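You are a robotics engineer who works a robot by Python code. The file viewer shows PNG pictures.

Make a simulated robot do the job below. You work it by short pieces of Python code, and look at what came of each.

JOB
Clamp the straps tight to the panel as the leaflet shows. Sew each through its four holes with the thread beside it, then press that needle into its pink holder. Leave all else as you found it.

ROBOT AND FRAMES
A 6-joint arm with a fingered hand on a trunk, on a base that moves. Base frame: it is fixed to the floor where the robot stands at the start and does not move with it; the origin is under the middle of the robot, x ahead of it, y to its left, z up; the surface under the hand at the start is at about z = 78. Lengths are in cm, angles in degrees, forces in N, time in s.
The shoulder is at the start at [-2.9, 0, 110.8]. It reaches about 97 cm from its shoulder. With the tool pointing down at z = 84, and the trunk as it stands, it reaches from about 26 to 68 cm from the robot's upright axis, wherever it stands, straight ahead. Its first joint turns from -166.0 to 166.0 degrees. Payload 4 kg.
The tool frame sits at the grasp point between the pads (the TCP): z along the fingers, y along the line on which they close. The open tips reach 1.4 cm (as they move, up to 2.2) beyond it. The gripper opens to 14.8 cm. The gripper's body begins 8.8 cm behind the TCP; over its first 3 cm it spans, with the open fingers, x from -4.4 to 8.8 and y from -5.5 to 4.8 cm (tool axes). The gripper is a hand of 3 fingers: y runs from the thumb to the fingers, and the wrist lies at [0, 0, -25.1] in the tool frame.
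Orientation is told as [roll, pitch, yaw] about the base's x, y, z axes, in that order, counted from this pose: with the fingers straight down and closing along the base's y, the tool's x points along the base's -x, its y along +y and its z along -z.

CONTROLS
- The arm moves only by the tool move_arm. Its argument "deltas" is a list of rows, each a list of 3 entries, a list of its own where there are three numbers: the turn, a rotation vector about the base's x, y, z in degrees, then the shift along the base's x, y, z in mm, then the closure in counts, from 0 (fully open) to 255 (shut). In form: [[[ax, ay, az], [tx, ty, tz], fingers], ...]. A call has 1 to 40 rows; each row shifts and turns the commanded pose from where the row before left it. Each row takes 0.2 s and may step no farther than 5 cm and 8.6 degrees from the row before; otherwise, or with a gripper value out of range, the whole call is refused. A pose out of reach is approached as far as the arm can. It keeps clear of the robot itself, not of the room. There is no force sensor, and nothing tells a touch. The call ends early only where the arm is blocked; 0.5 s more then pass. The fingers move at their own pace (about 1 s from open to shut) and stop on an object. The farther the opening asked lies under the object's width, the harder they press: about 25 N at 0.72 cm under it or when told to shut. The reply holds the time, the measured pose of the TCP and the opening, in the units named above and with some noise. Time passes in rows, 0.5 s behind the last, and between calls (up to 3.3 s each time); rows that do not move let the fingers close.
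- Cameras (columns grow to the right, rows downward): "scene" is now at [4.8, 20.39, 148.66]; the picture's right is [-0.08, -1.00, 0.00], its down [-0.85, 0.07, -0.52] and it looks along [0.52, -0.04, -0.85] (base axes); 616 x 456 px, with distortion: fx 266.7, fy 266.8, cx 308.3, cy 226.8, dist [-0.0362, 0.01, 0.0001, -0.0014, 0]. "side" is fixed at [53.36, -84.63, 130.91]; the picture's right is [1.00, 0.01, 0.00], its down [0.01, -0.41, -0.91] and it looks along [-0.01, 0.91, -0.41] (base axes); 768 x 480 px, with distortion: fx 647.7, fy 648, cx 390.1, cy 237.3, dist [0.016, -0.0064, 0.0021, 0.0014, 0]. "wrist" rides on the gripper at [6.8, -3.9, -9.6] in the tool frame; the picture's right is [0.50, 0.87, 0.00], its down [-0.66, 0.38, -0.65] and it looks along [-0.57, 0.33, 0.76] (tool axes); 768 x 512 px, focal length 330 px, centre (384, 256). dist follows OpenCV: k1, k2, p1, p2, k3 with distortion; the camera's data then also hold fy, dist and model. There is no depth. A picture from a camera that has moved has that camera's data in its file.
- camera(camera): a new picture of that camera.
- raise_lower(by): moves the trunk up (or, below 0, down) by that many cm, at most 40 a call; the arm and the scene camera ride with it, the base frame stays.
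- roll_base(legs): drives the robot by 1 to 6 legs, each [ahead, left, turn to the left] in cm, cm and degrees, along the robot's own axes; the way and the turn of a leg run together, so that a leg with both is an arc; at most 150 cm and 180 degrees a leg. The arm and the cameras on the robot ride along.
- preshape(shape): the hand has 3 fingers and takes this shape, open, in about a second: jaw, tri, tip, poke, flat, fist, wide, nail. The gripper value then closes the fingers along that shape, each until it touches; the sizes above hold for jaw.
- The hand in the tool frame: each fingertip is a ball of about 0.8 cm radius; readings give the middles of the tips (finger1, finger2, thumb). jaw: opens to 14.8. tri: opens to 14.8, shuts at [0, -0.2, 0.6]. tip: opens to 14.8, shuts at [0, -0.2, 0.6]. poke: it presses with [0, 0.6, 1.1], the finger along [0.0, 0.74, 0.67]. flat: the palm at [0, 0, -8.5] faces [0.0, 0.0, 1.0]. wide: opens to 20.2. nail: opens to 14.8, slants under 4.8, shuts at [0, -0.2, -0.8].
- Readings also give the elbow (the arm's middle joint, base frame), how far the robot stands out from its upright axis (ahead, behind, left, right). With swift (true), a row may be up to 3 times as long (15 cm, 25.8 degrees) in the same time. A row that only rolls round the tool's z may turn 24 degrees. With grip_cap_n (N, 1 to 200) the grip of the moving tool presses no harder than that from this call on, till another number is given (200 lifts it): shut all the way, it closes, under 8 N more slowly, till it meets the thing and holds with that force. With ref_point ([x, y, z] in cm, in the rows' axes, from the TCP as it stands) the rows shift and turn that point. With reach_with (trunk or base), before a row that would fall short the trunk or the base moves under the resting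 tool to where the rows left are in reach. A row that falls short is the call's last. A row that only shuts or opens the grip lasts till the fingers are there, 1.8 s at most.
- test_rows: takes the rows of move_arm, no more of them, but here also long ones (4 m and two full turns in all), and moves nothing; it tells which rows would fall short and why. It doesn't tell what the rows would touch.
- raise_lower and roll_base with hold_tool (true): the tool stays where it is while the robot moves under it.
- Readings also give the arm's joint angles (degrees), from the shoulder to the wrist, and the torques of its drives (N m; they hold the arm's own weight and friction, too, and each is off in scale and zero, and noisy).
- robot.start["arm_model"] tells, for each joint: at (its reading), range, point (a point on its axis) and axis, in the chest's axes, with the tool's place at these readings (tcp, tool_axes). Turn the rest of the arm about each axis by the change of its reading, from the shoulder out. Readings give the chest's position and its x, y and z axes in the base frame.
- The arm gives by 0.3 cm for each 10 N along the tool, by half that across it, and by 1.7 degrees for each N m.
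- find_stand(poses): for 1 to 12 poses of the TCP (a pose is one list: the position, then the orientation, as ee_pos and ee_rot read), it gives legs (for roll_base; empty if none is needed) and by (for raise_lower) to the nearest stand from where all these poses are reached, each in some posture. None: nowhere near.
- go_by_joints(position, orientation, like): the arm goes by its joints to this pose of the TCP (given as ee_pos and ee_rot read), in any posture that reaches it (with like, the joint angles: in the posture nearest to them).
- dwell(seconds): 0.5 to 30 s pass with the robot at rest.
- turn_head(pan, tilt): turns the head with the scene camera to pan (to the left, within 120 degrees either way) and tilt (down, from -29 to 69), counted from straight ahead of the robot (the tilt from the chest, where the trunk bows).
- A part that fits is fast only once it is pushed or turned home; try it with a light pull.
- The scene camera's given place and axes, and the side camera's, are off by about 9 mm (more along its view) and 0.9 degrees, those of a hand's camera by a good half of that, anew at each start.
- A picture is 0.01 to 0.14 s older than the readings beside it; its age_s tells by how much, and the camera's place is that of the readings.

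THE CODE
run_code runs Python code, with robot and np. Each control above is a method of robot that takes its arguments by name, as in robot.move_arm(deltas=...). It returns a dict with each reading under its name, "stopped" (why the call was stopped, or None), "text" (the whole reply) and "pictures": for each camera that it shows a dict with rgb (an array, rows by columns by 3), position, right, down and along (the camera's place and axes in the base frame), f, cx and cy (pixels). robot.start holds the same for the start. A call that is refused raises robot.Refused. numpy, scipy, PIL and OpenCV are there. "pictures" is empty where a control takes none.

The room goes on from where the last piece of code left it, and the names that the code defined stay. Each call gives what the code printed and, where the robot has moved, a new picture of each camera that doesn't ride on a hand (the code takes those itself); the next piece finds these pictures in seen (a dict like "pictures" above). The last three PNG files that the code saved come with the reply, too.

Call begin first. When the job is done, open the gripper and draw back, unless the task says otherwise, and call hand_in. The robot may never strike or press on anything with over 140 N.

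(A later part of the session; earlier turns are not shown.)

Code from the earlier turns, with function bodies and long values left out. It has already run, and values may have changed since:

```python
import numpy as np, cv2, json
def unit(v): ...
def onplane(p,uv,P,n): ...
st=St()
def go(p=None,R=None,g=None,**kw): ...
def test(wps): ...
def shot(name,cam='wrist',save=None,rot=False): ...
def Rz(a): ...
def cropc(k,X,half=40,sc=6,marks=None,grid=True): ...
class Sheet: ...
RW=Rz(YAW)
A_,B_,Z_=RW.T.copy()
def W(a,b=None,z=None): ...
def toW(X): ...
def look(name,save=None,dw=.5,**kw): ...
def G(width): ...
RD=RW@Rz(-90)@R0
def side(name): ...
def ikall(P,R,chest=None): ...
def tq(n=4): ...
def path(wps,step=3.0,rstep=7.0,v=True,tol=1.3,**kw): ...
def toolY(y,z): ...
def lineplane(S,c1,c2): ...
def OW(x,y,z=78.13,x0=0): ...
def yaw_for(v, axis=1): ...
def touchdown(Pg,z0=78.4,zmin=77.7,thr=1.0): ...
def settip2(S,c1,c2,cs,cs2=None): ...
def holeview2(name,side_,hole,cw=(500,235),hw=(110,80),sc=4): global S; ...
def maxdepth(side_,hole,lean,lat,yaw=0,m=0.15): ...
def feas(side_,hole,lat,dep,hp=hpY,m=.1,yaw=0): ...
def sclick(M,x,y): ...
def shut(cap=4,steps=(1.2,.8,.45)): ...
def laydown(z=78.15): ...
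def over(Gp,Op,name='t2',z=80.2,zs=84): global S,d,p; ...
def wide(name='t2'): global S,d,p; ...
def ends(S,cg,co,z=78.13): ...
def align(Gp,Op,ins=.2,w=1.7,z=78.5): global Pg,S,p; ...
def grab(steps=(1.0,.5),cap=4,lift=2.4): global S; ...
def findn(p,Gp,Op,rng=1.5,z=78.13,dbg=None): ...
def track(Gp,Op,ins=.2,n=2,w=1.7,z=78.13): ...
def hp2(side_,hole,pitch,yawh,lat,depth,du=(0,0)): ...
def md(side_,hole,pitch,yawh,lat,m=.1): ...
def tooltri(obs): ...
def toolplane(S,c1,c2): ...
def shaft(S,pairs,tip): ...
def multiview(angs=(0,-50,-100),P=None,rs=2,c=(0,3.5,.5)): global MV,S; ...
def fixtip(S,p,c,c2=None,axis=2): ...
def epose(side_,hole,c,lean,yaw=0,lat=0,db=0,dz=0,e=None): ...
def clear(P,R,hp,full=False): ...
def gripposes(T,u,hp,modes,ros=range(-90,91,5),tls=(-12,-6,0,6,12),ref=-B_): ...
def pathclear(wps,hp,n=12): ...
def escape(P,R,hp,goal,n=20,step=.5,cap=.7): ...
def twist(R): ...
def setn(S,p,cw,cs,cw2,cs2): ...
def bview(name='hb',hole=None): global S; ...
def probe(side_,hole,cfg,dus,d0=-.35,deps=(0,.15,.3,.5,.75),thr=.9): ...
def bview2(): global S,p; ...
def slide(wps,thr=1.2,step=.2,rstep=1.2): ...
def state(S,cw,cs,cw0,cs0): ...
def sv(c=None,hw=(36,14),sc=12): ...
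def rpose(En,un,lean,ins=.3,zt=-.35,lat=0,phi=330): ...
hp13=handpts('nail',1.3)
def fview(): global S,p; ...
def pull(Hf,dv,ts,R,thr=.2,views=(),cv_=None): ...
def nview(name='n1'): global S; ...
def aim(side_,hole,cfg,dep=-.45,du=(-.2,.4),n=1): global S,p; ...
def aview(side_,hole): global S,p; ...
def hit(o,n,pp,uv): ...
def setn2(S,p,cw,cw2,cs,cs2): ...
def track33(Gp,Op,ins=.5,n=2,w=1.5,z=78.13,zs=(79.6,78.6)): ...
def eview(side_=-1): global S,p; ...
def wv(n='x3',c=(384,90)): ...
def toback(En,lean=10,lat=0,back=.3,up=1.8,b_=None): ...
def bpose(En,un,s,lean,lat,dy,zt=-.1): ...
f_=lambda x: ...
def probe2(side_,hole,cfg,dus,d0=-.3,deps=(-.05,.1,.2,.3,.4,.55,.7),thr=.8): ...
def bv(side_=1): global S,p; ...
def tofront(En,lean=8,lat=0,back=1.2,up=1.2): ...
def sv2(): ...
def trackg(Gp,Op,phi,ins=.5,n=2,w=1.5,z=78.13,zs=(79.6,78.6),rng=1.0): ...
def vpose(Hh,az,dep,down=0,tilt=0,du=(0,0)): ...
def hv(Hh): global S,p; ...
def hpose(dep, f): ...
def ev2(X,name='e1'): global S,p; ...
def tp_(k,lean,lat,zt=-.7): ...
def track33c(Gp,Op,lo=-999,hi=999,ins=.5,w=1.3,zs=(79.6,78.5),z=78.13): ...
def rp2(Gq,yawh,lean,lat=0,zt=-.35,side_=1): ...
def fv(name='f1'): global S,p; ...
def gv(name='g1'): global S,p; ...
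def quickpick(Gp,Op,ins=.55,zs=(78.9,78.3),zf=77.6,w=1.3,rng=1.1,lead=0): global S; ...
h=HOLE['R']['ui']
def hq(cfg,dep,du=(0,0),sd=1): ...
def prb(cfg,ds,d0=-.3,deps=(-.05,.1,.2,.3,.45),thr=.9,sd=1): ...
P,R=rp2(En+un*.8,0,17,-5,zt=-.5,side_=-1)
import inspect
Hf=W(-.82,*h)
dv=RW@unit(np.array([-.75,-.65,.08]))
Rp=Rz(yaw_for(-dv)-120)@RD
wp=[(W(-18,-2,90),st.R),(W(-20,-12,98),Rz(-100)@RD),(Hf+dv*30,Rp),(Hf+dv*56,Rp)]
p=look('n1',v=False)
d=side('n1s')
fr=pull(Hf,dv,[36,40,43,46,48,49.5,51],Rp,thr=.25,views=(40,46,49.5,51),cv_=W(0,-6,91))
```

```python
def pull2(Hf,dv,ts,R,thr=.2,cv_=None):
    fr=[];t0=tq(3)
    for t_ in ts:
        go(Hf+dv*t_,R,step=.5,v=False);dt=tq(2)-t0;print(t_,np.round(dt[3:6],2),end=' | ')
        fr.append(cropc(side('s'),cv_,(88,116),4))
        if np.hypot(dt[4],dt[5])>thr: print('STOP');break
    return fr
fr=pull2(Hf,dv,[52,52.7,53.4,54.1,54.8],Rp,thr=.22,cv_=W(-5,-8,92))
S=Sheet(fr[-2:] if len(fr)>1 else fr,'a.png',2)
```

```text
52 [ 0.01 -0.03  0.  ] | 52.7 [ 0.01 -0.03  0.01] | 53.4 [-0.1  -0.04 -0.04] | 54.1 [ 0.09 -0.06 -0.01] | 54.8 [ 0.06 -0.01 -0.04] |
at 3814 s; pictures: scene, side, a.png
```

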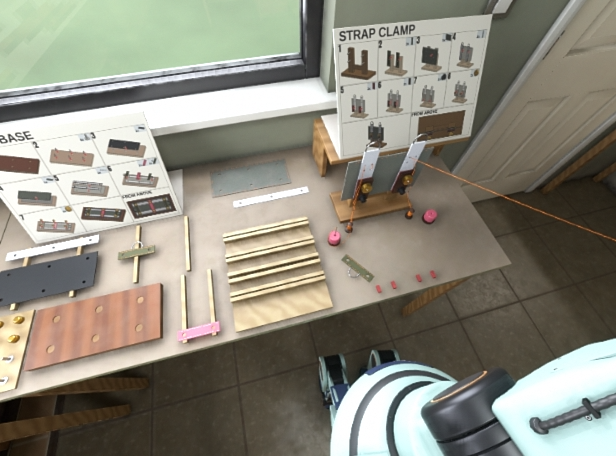

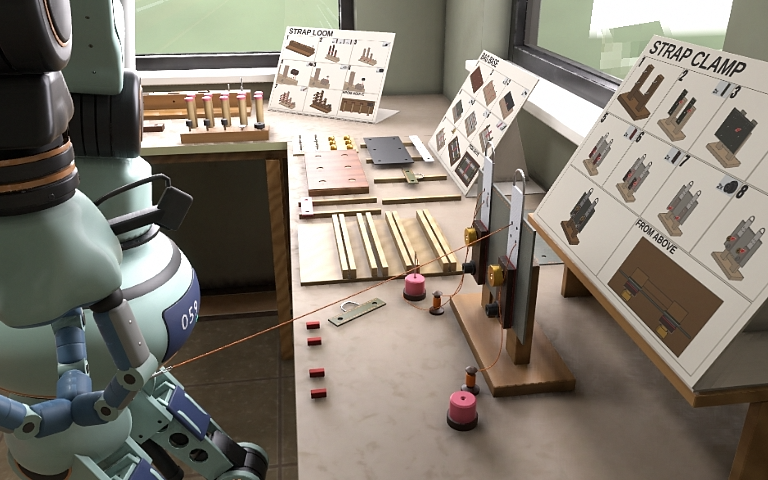

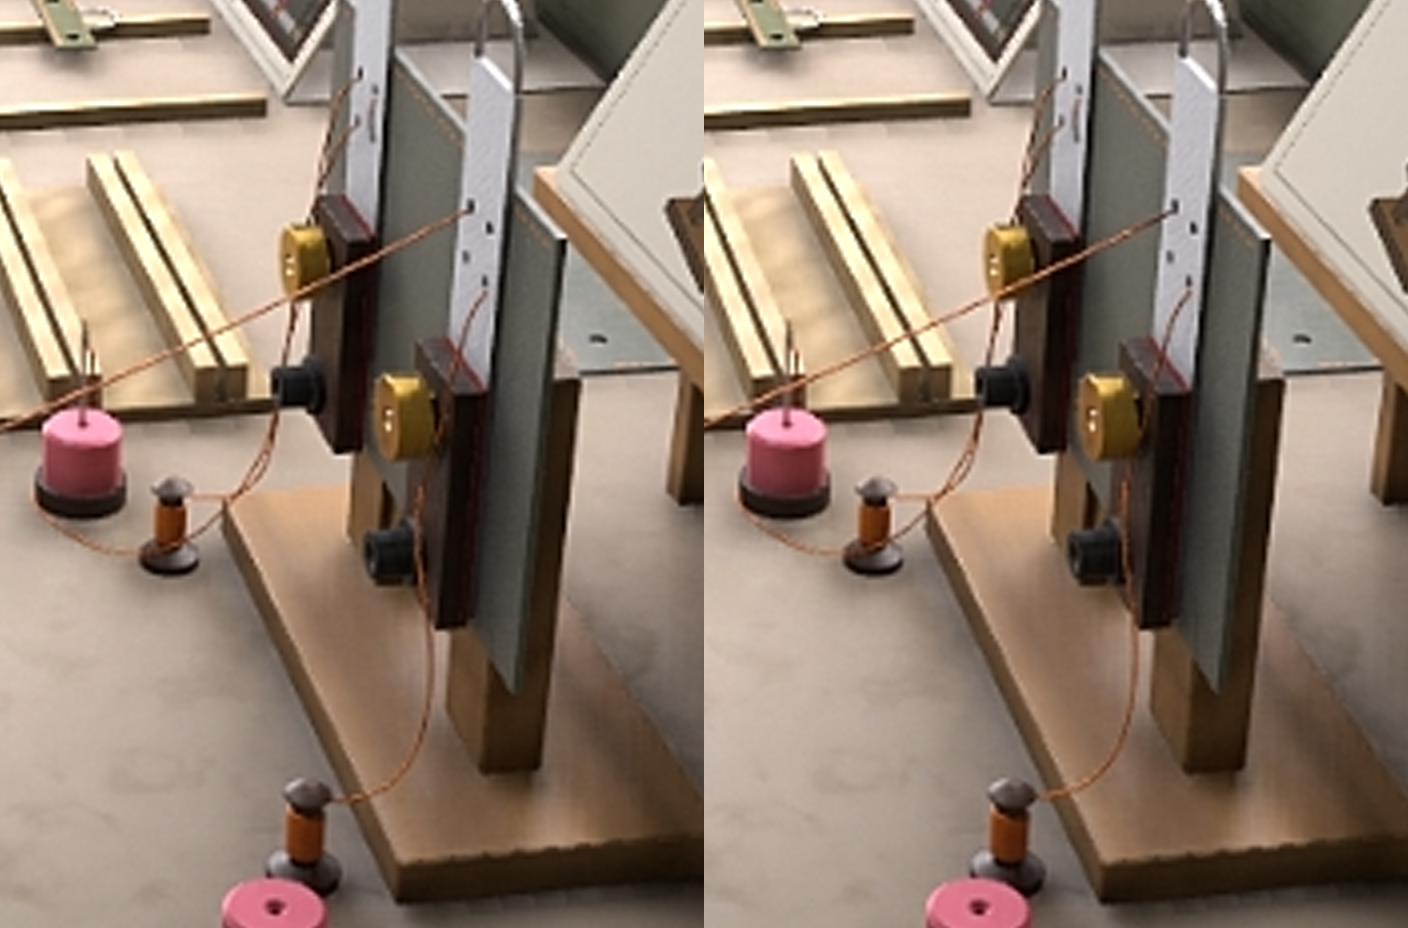

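```python
fr=pull2(Hf,dv,[55.3,55.8],Rp,thr=.15,cv_=W(-5,-8,92))
go(Hf+dv*45,step=1,v=False)
path([(Hf+dv*30,Rp),(W(-14,-6,98),Rz(-116)@RD)],step=1.5,rstep=5)
p=look('n1');d=side('n1s')
S=Sheet([fr[-1][:464,:352] if isinstance(fr[-1],np.ndarray) else fr[-1]],'b.png',1)
S=Sheet([cropc(p,(384,256),(352,256),1.25),cropc(d,st.p+A_*4,(55,40),8)],'a.png')
```

```text
55.3 [-0.01 -0.01 -0.02] | 55.8 [ 0.02 -0.03  0.  ] | t3827 pos [ 54.42 -12.58  98.1 ] rot [ -0.1  -0.2 164.2] err [-0.36  0.2   0.1 ] [0.15 0.16 0.65] w 0.0 q [17.6, 11.4, 0.0, 115.4, 3.7, 45.5, 85.6] 
loc n 0 corr [0. 0. 0. 0. 0. 0.] tool W [-14.21  -5.81  98.04] vs cmd [-0.21  0.19  0.04] [0.13 0.11 0.43]
at 3828 s; pictures: scene, side, b.png, a.png
```

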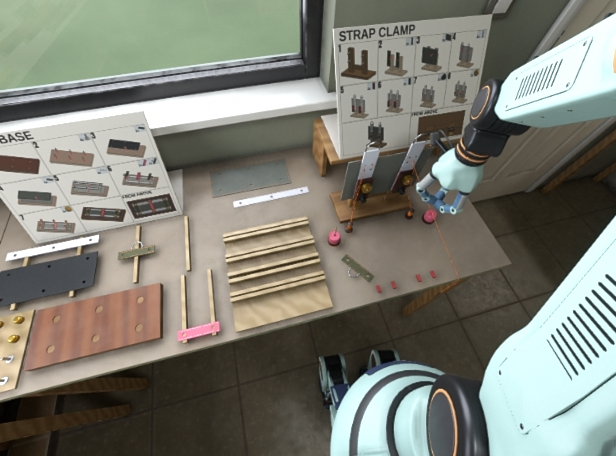

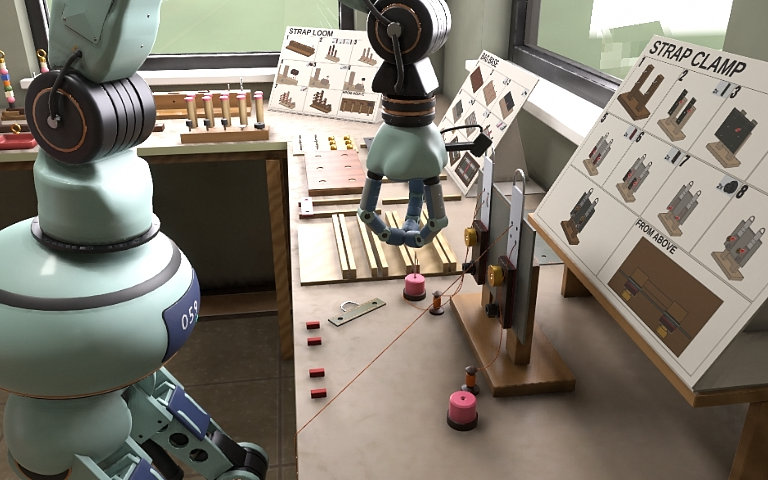

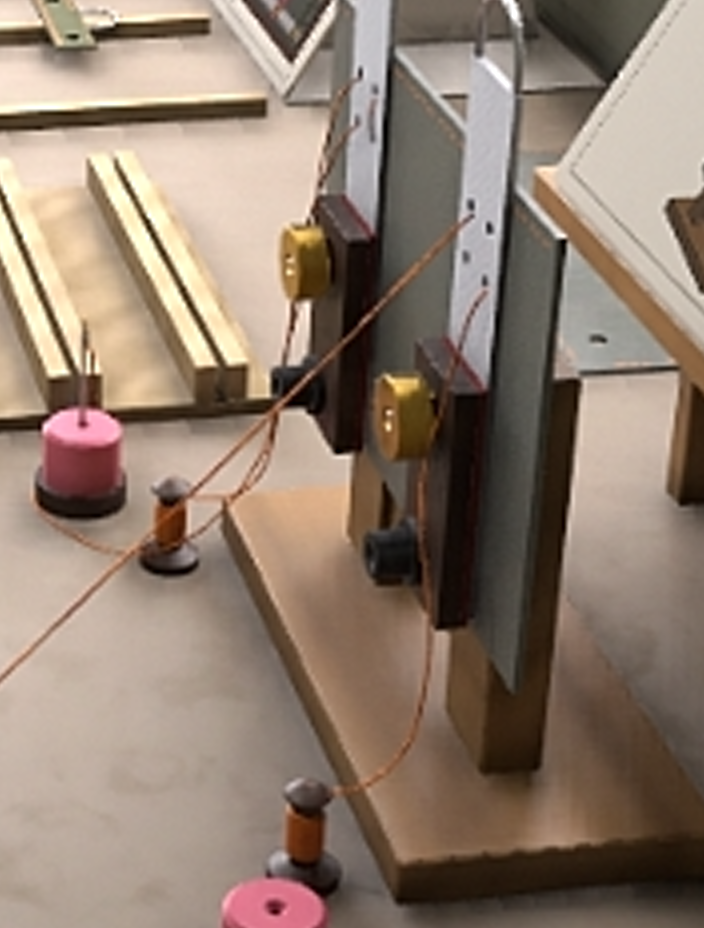

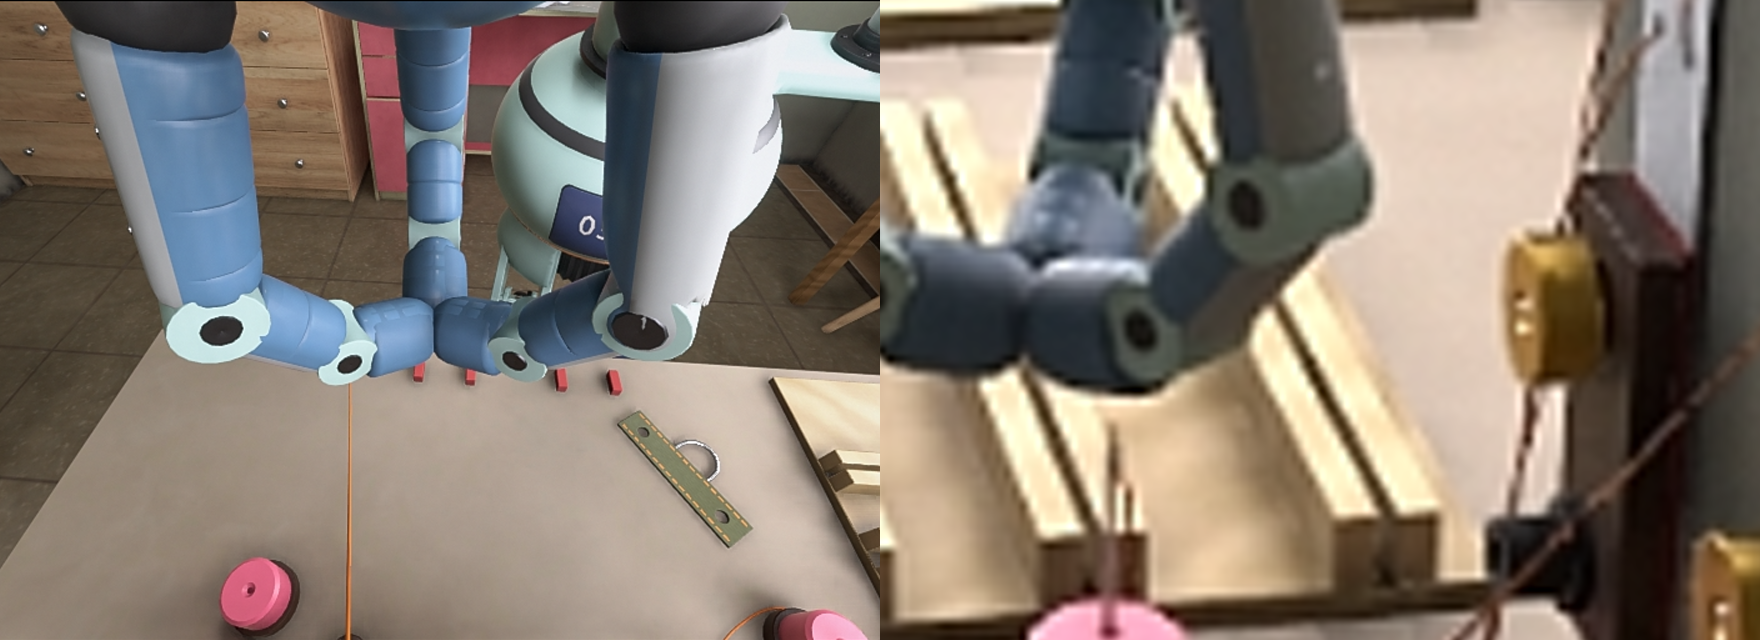

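```python
p=look('n1',v=False);d=side('n1s');ps=shot('sc','scene')
S=Sheet([cropc(ps,W(-26,-14,76),(55,55),8),cropc(d,W(-26,-14,78),(110,110),4)],'a.png',2)
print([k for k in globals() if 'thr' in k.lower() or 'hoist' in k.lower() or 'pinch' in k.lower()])
```

```text
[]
at 3828 s; pictures: scene, side, a.png
```

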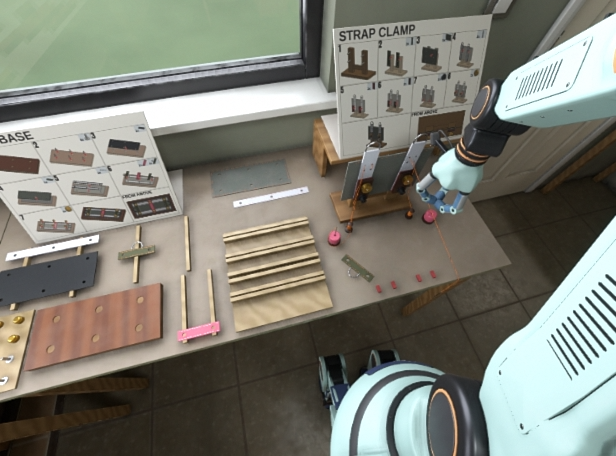

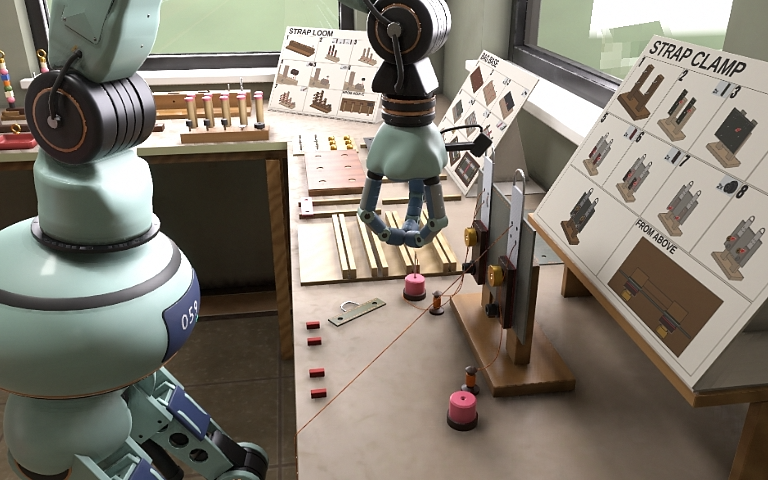

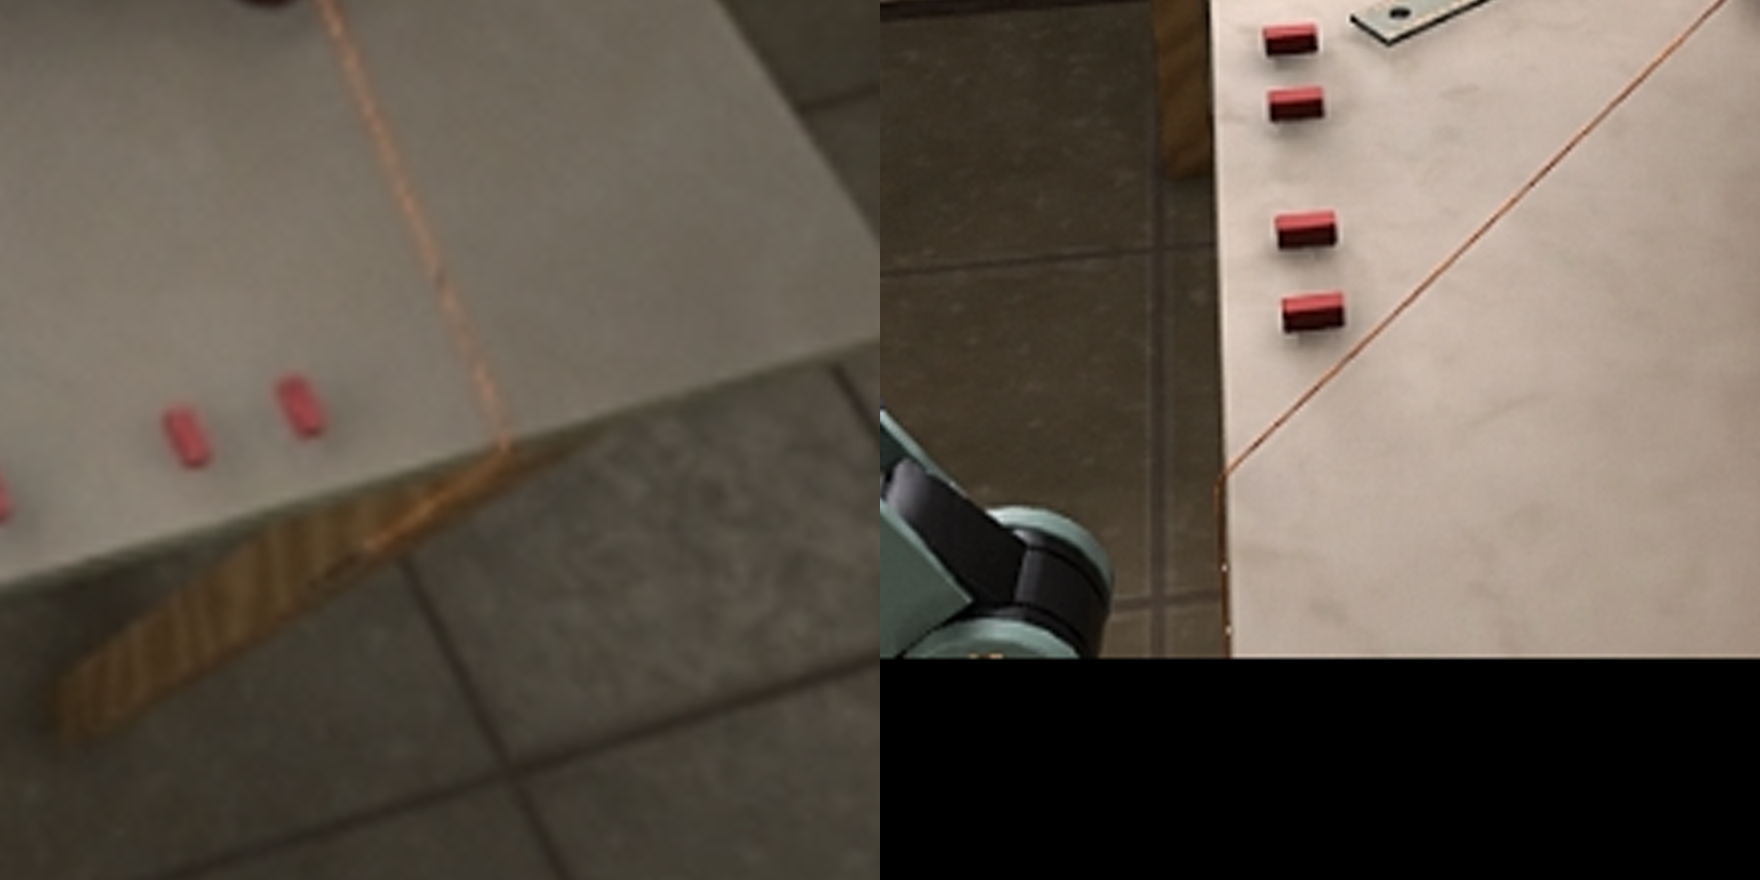

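```python
Ee=onplane(*S(1225,475),W(0,0,78.05),Z_);Ee2=onplane(*S(508,445),W(0,0,78.05),Z_);print(toW(Ee),toW(Ee2))
ut=unit(Hf-Ee);Pt=Ee+ut*9;print(toW(Pt),np.linalg.norm(Hf-Ee))
zt_=-unit(Z_-ut*ut[2])
def Rthr(sg):
    x=ut*sg;return np.c_[x,np.cross(zt_,x),zt_]
for sg in (1,-1): print(sg,[np.round(q) for q in ikall(Pt,Rthr(sg))],np.round(RW.T@Rthr(sg)@[6.95,-4.22,-9.88],1))
print(st.last['joint angles'])
```

```text
[-28.89 -15.19  78.05] [-27.14 -15.07  78.05]
[-21.98 -12.7   83.26] 36.57851901312332
1 [array([ 50.,  34.,   0., 132.,  89.,  41., -75.]), array([ 50.,  34.,   0., 132., -91., -41., 105.])] [-1.5  4.  12.1]
-1 [array([ 50.,  34.,   0., 132., -91., -41., -75.]), array([ 50.,  34.,   0., 132.,  89.,  41., 105.])] [-9.3 -7.8  4. ]
[17.7, 11.4, 0.0, 115.4, 3.8, 45.5, 85.5]
at 3828 s; pictures: none, as the robot has not moved
```

```python
Rt=Rthr(1);e_=np.array([0,-.2,-.6]);Pq=Pt-Rt@e_
wp=[(W(-24,-11,96),Rz(-75)@RD),(Pq-zt_*8,Rt),(Pq-zt_*2.5,Rt)]
print(test(wp),pathclear(wp,hp13))
st.g=G(2.0);path(wp,step=2,rstep=5)
p=look('n1');d=side('n1s');mk=[Ee+ut*t for t in (0,5,9,13,17)]
S=Sheet([cropc(p,(384,220),(220,160),2,marks=mk),cropc(d,Pt,(73.34,53.34),6,marks=mk)],'a.png')
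```

```text
every row is in reach
fingertips at the last pose, as now bent (base frame): [[47.2, -21.3, 85.8], [46.2, -21.9, 85.0], [46.2, -20.7, 85.4]] [np.float64(3.09), np.float64(9.79), np.float64(5.31)]
t3833 pos [ 46.75 -20.93  84.93] rot [   0.2   34.9 -150.1] err [-0.41  0.5   0.12] [-0.37  0.32  0.43] w 1.99 q [51.9, 31.0, 0.0, 133.3, 85.6, 41.2, -72.9] 
loc n 11 corr [ 0.05 -0.01 -0.01 -0.02 -0.09  0.06] tool W [-23.07 -12.9   84.93] vs cmd [-0.12  0.36  0.12] [-0.24  0.17  0.32]
at 3833 s; pictures: scene, side, a.png
```

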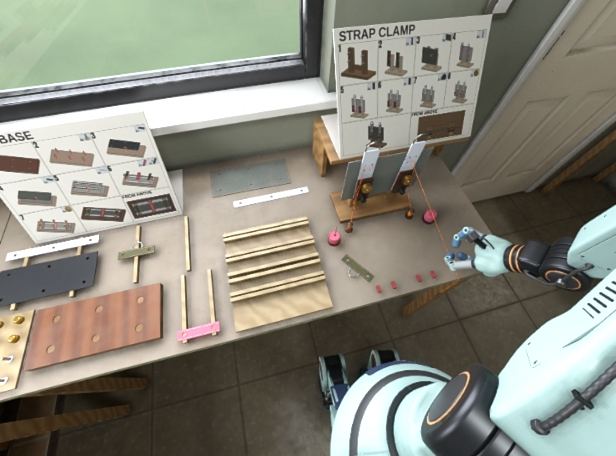

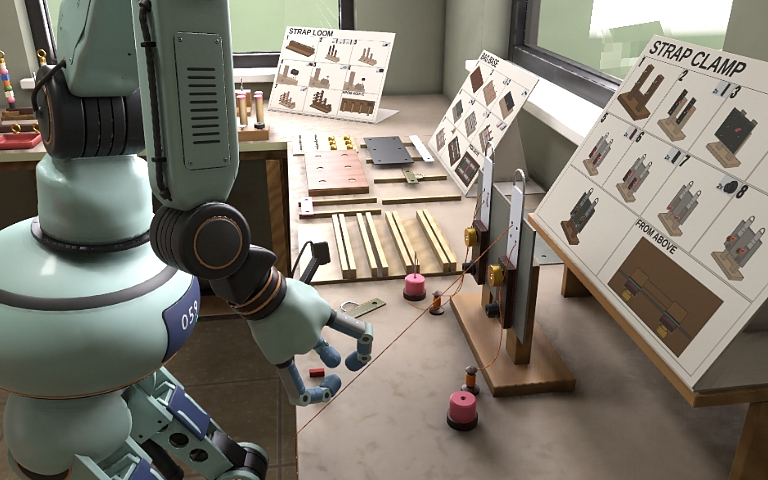

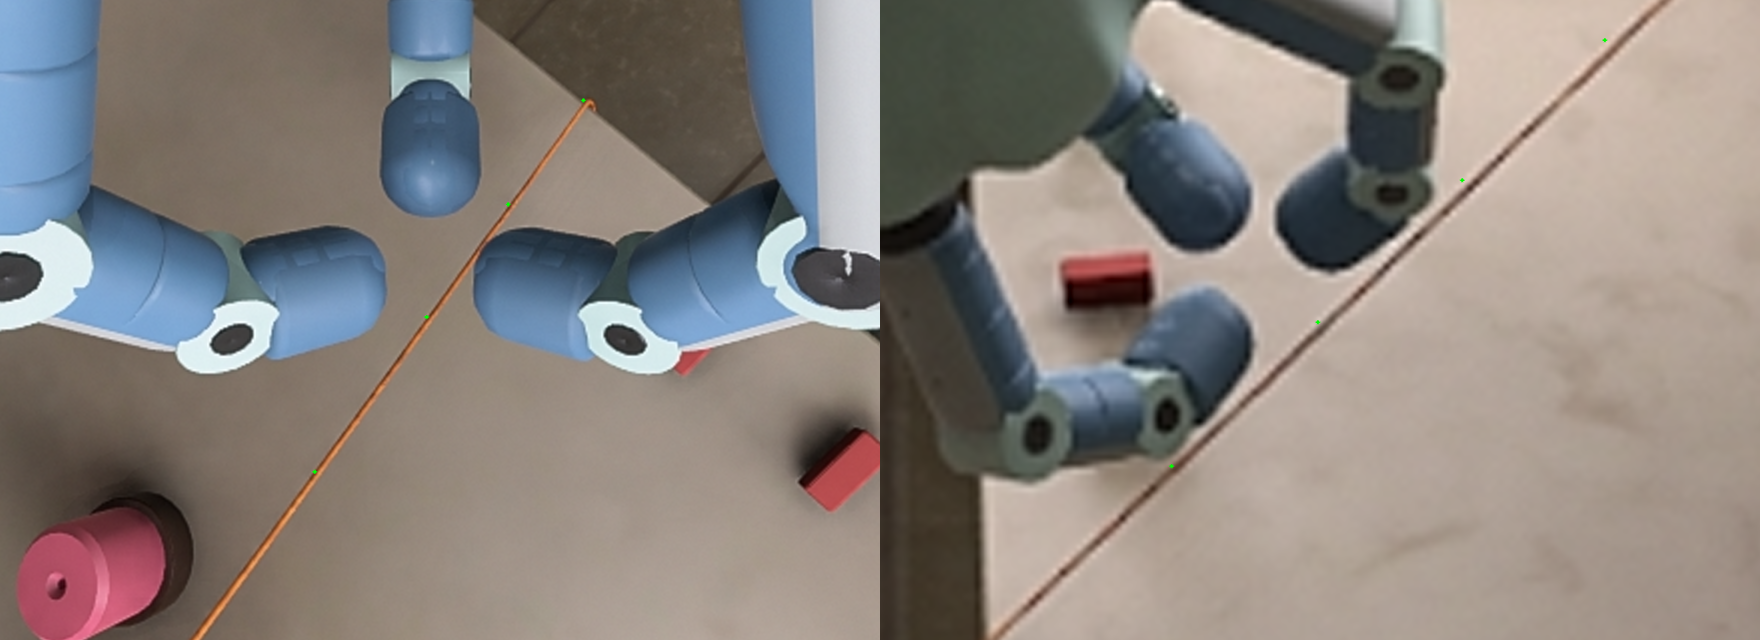

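```python
o1,n1=lineplane(S,(585,110),(200,632));o2,n2=lineplane(S,(1000,632),(1665,3))
dd=unit(np.cross(n1,n2));X0=np.linalg.solve(np.array([n1,n2,dd]),[n1@o1,n2@o2,dd@Pt]);print(toW(X0),dd@RW)
off=p['TP']-p['cp'];e_=np.array([0,-.35,-.75]);Pq=X0-Rt@e_-off
go(Pq-zt_*1.5,step=.5,v=False);go(Pq,step=.5,v=False);p1=look('t3',v=False);d1=side('s1')
shut(5,(1.0,));p2=look('t4',v=False)
go(st.p+Z_*2+A_*.5,step=.5,v=False);p3=look('t5',v=False);d=side('s')
S=Sheet([cropc(p1,(384,200),(146.67,106.67),3),cropc(p2,(384,200),(146.67,106.67),3),cropc(p3,(384,200),(146.67,106.67),3),cropc(d,st.p,(73.34,53.34),6)],'a.png',2)
```

```text
[-21.87 -12.62  83.07] [0.78 0.26 0.57]
0.0 [[0.46, 0.26, -0.48], [-0.53, 0.45, -0.62], [0.08, -0.59, -0.6]]
at 3841 s; pictures: scene, side, a.png
```

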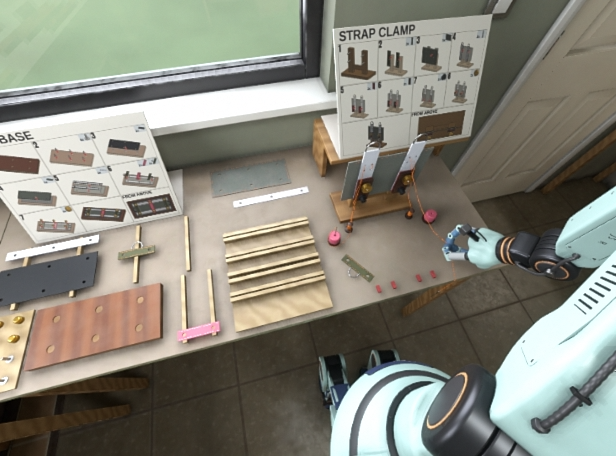

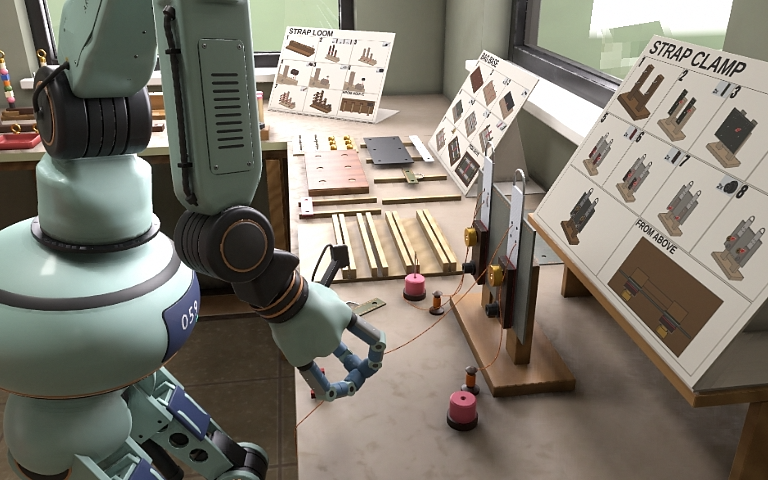

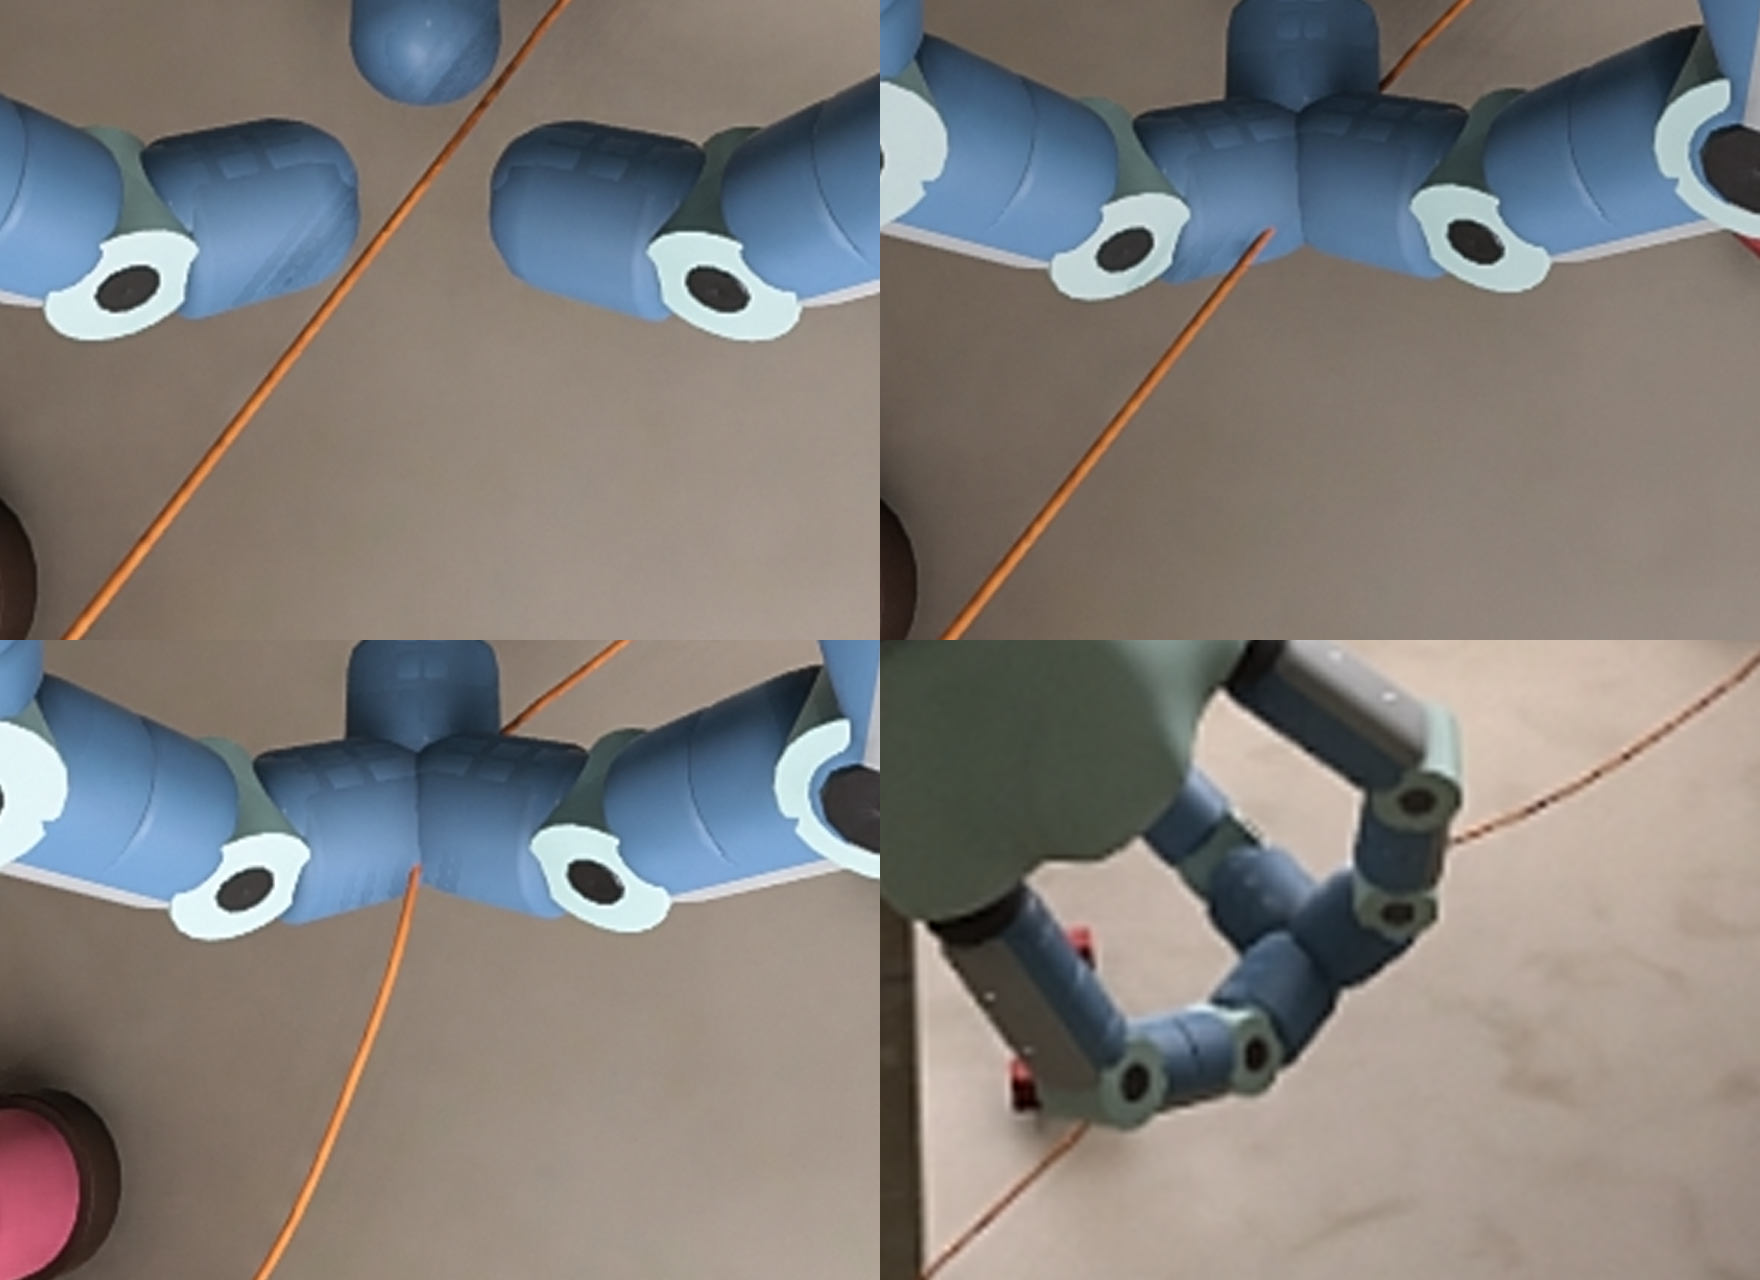

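```python
go(W(-22.5,-14.5,95),step=.8,v=False);d0=side('s0')
go(W(-23,-14.5,100),step=.6,v=False);d1=side('s1')
go(W(-23,-14.5,104),step=.5,v=False);d2=side('s2')
go(W(-22,-14,107),step=.5,v=False);d3=side('s3')
S=Sheet([cropc(x,W(-22,-14,88),(55,130),4) for x in (d0,d1,d2,d3)],'a.png',4)
```

```text
at 3851 s; pictures: scene, side, a.png
```

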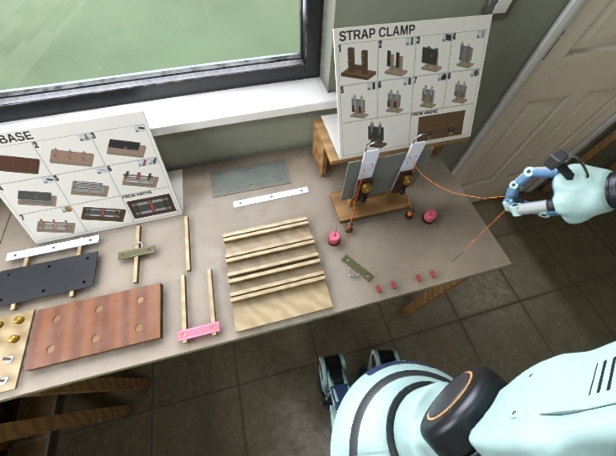

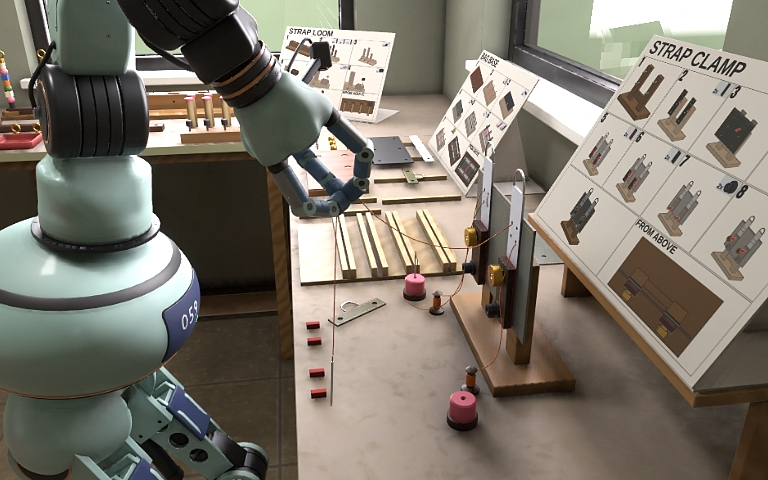

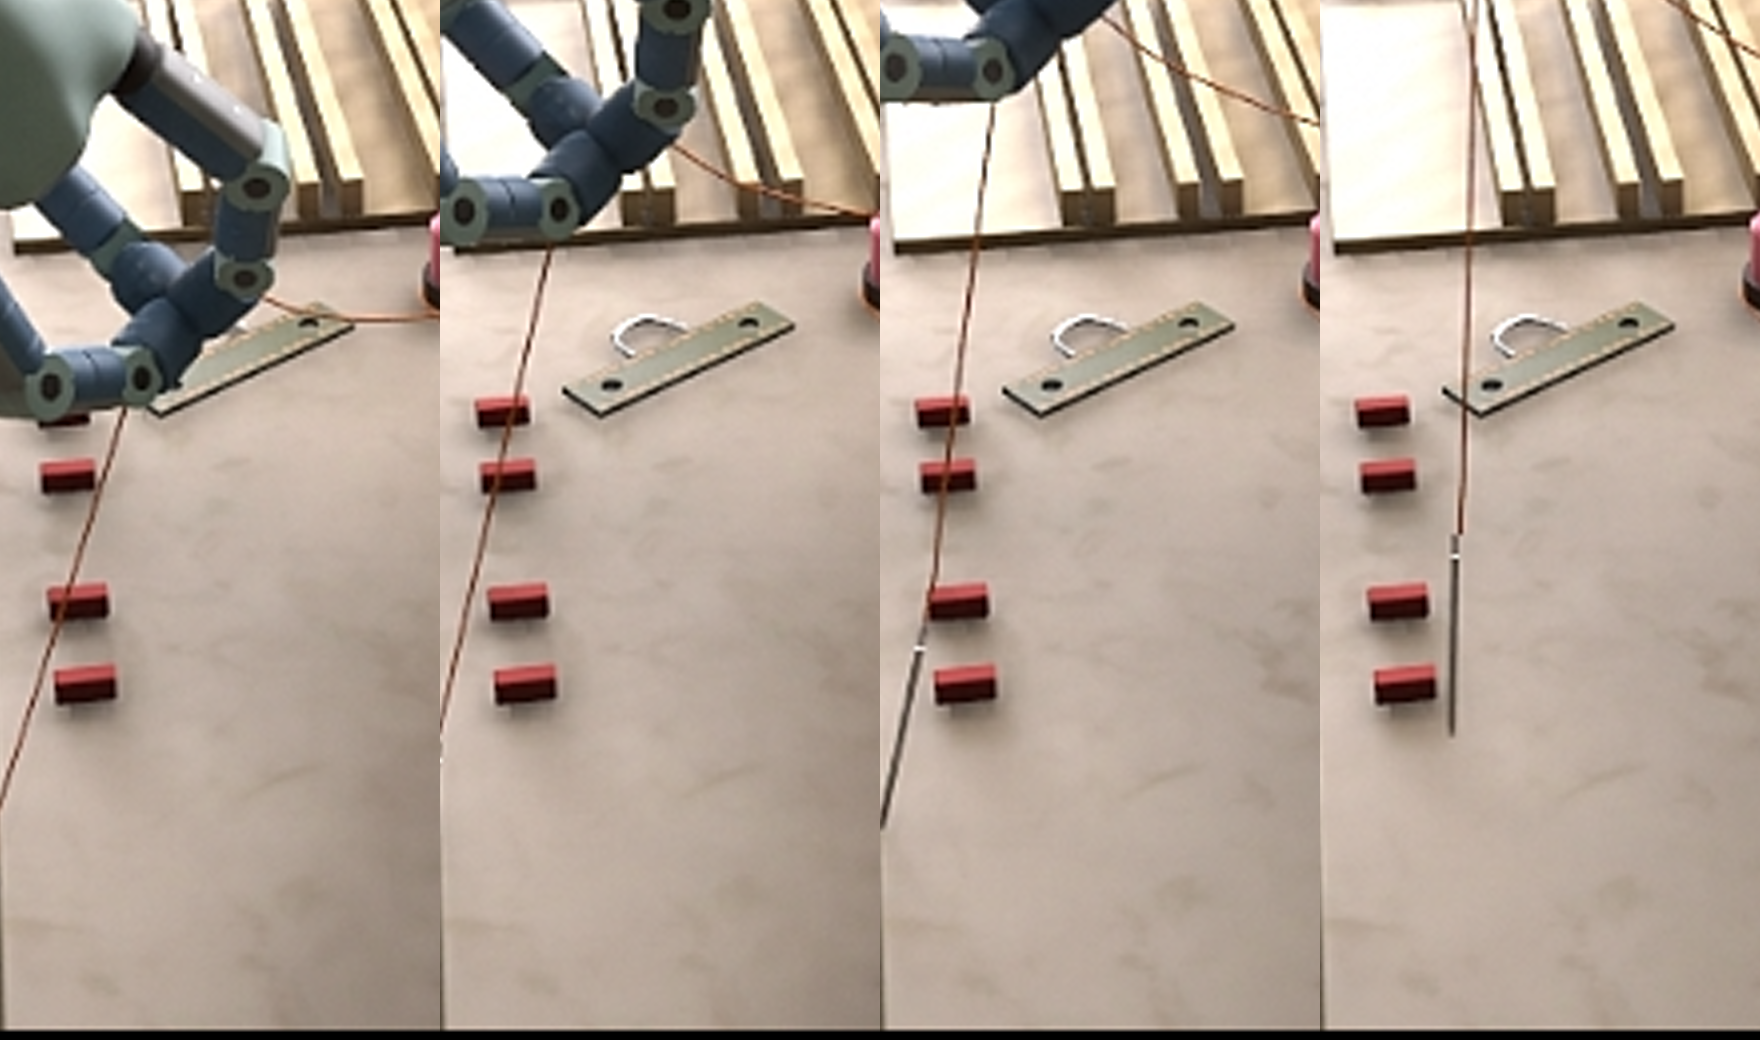

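```python
wp=[(W(-20,-8,107.7),st.R),(W(-19,-1.5,107.7),st.R)]
print(test(wp+[(W(-11,-1.5,99),st.R),(W(-12,-5,92),st.R)]),pathclear(wp+[(W(-11,-1.5,99),st.R),(W(-12,-5,92),st.R)],hp13))
path(wp,step=.6,v=False);robot.dwell(seconds=2);d0=side('s0')
go(W(-18.5,-1.5,105),step=.4,v=False);d1=side('s1')
go(W(-14,-1.5,103),step=.4,v=False);d2=side('s2')
go(W(-11.5,-1.5,98),step=.4,v=False);d3=side('s3')
S=Sheet([cropc(x,W(-14,-2,86),(55,100),4) for x in (d0,d1,d2,d3)],'a.png',4)
```

```text
every row is in reach
fingertips at the last pose, as now bent (base frame): [[56.5, -11.4, 92.8], [55.9, -11.8, 92.2], [55.8, -10.9, 92.5]] [np.float64(16.68), np.float64(15.76), np.float64(6.8), np.float64(5.63)]
at 3867 s; pictures: scene, side, a.png
```

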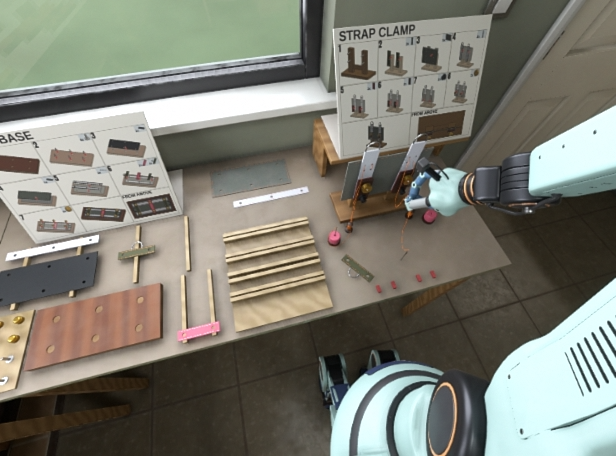

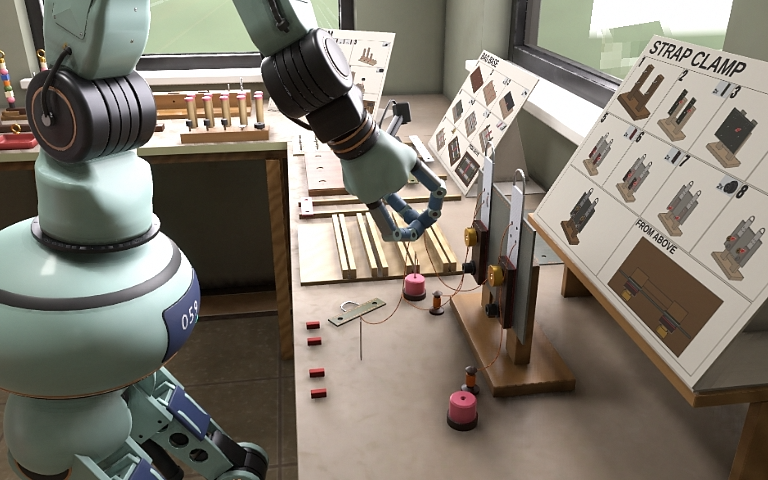

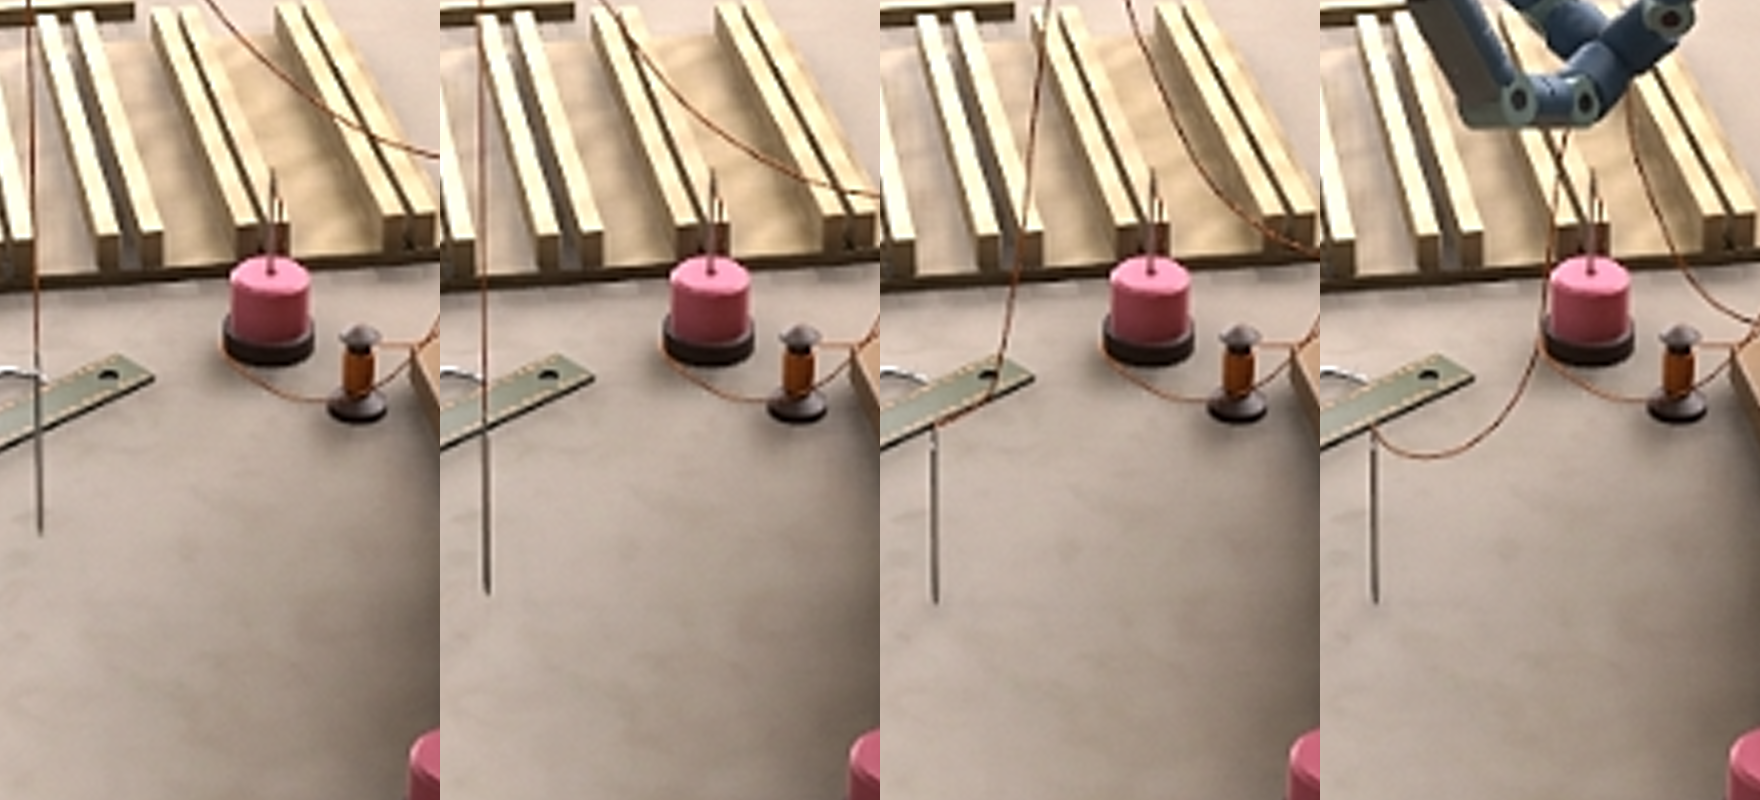

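```python
wp=[(W(-8,-1.5,100),st.R),(W(-8,-1.5,102.4),st.R),(W(-8,-1.5,96),st.R)]
print(pathclear(wp,hp13))
go(*wp[0],step=.5,v=False);d0=side('s0')
go(*wp[1],step=.25,v=False);d1=side('s1')
S=Sheet([cropc(x,W(-14,-2,86),(55,100),4) for x in (d0,d1)],'a.png',4)
```

```text
[np.float64(3.84), np.float64(3.84), np.float64(3.82)]
at 3872 s; pictures: scene, side, a.png
```

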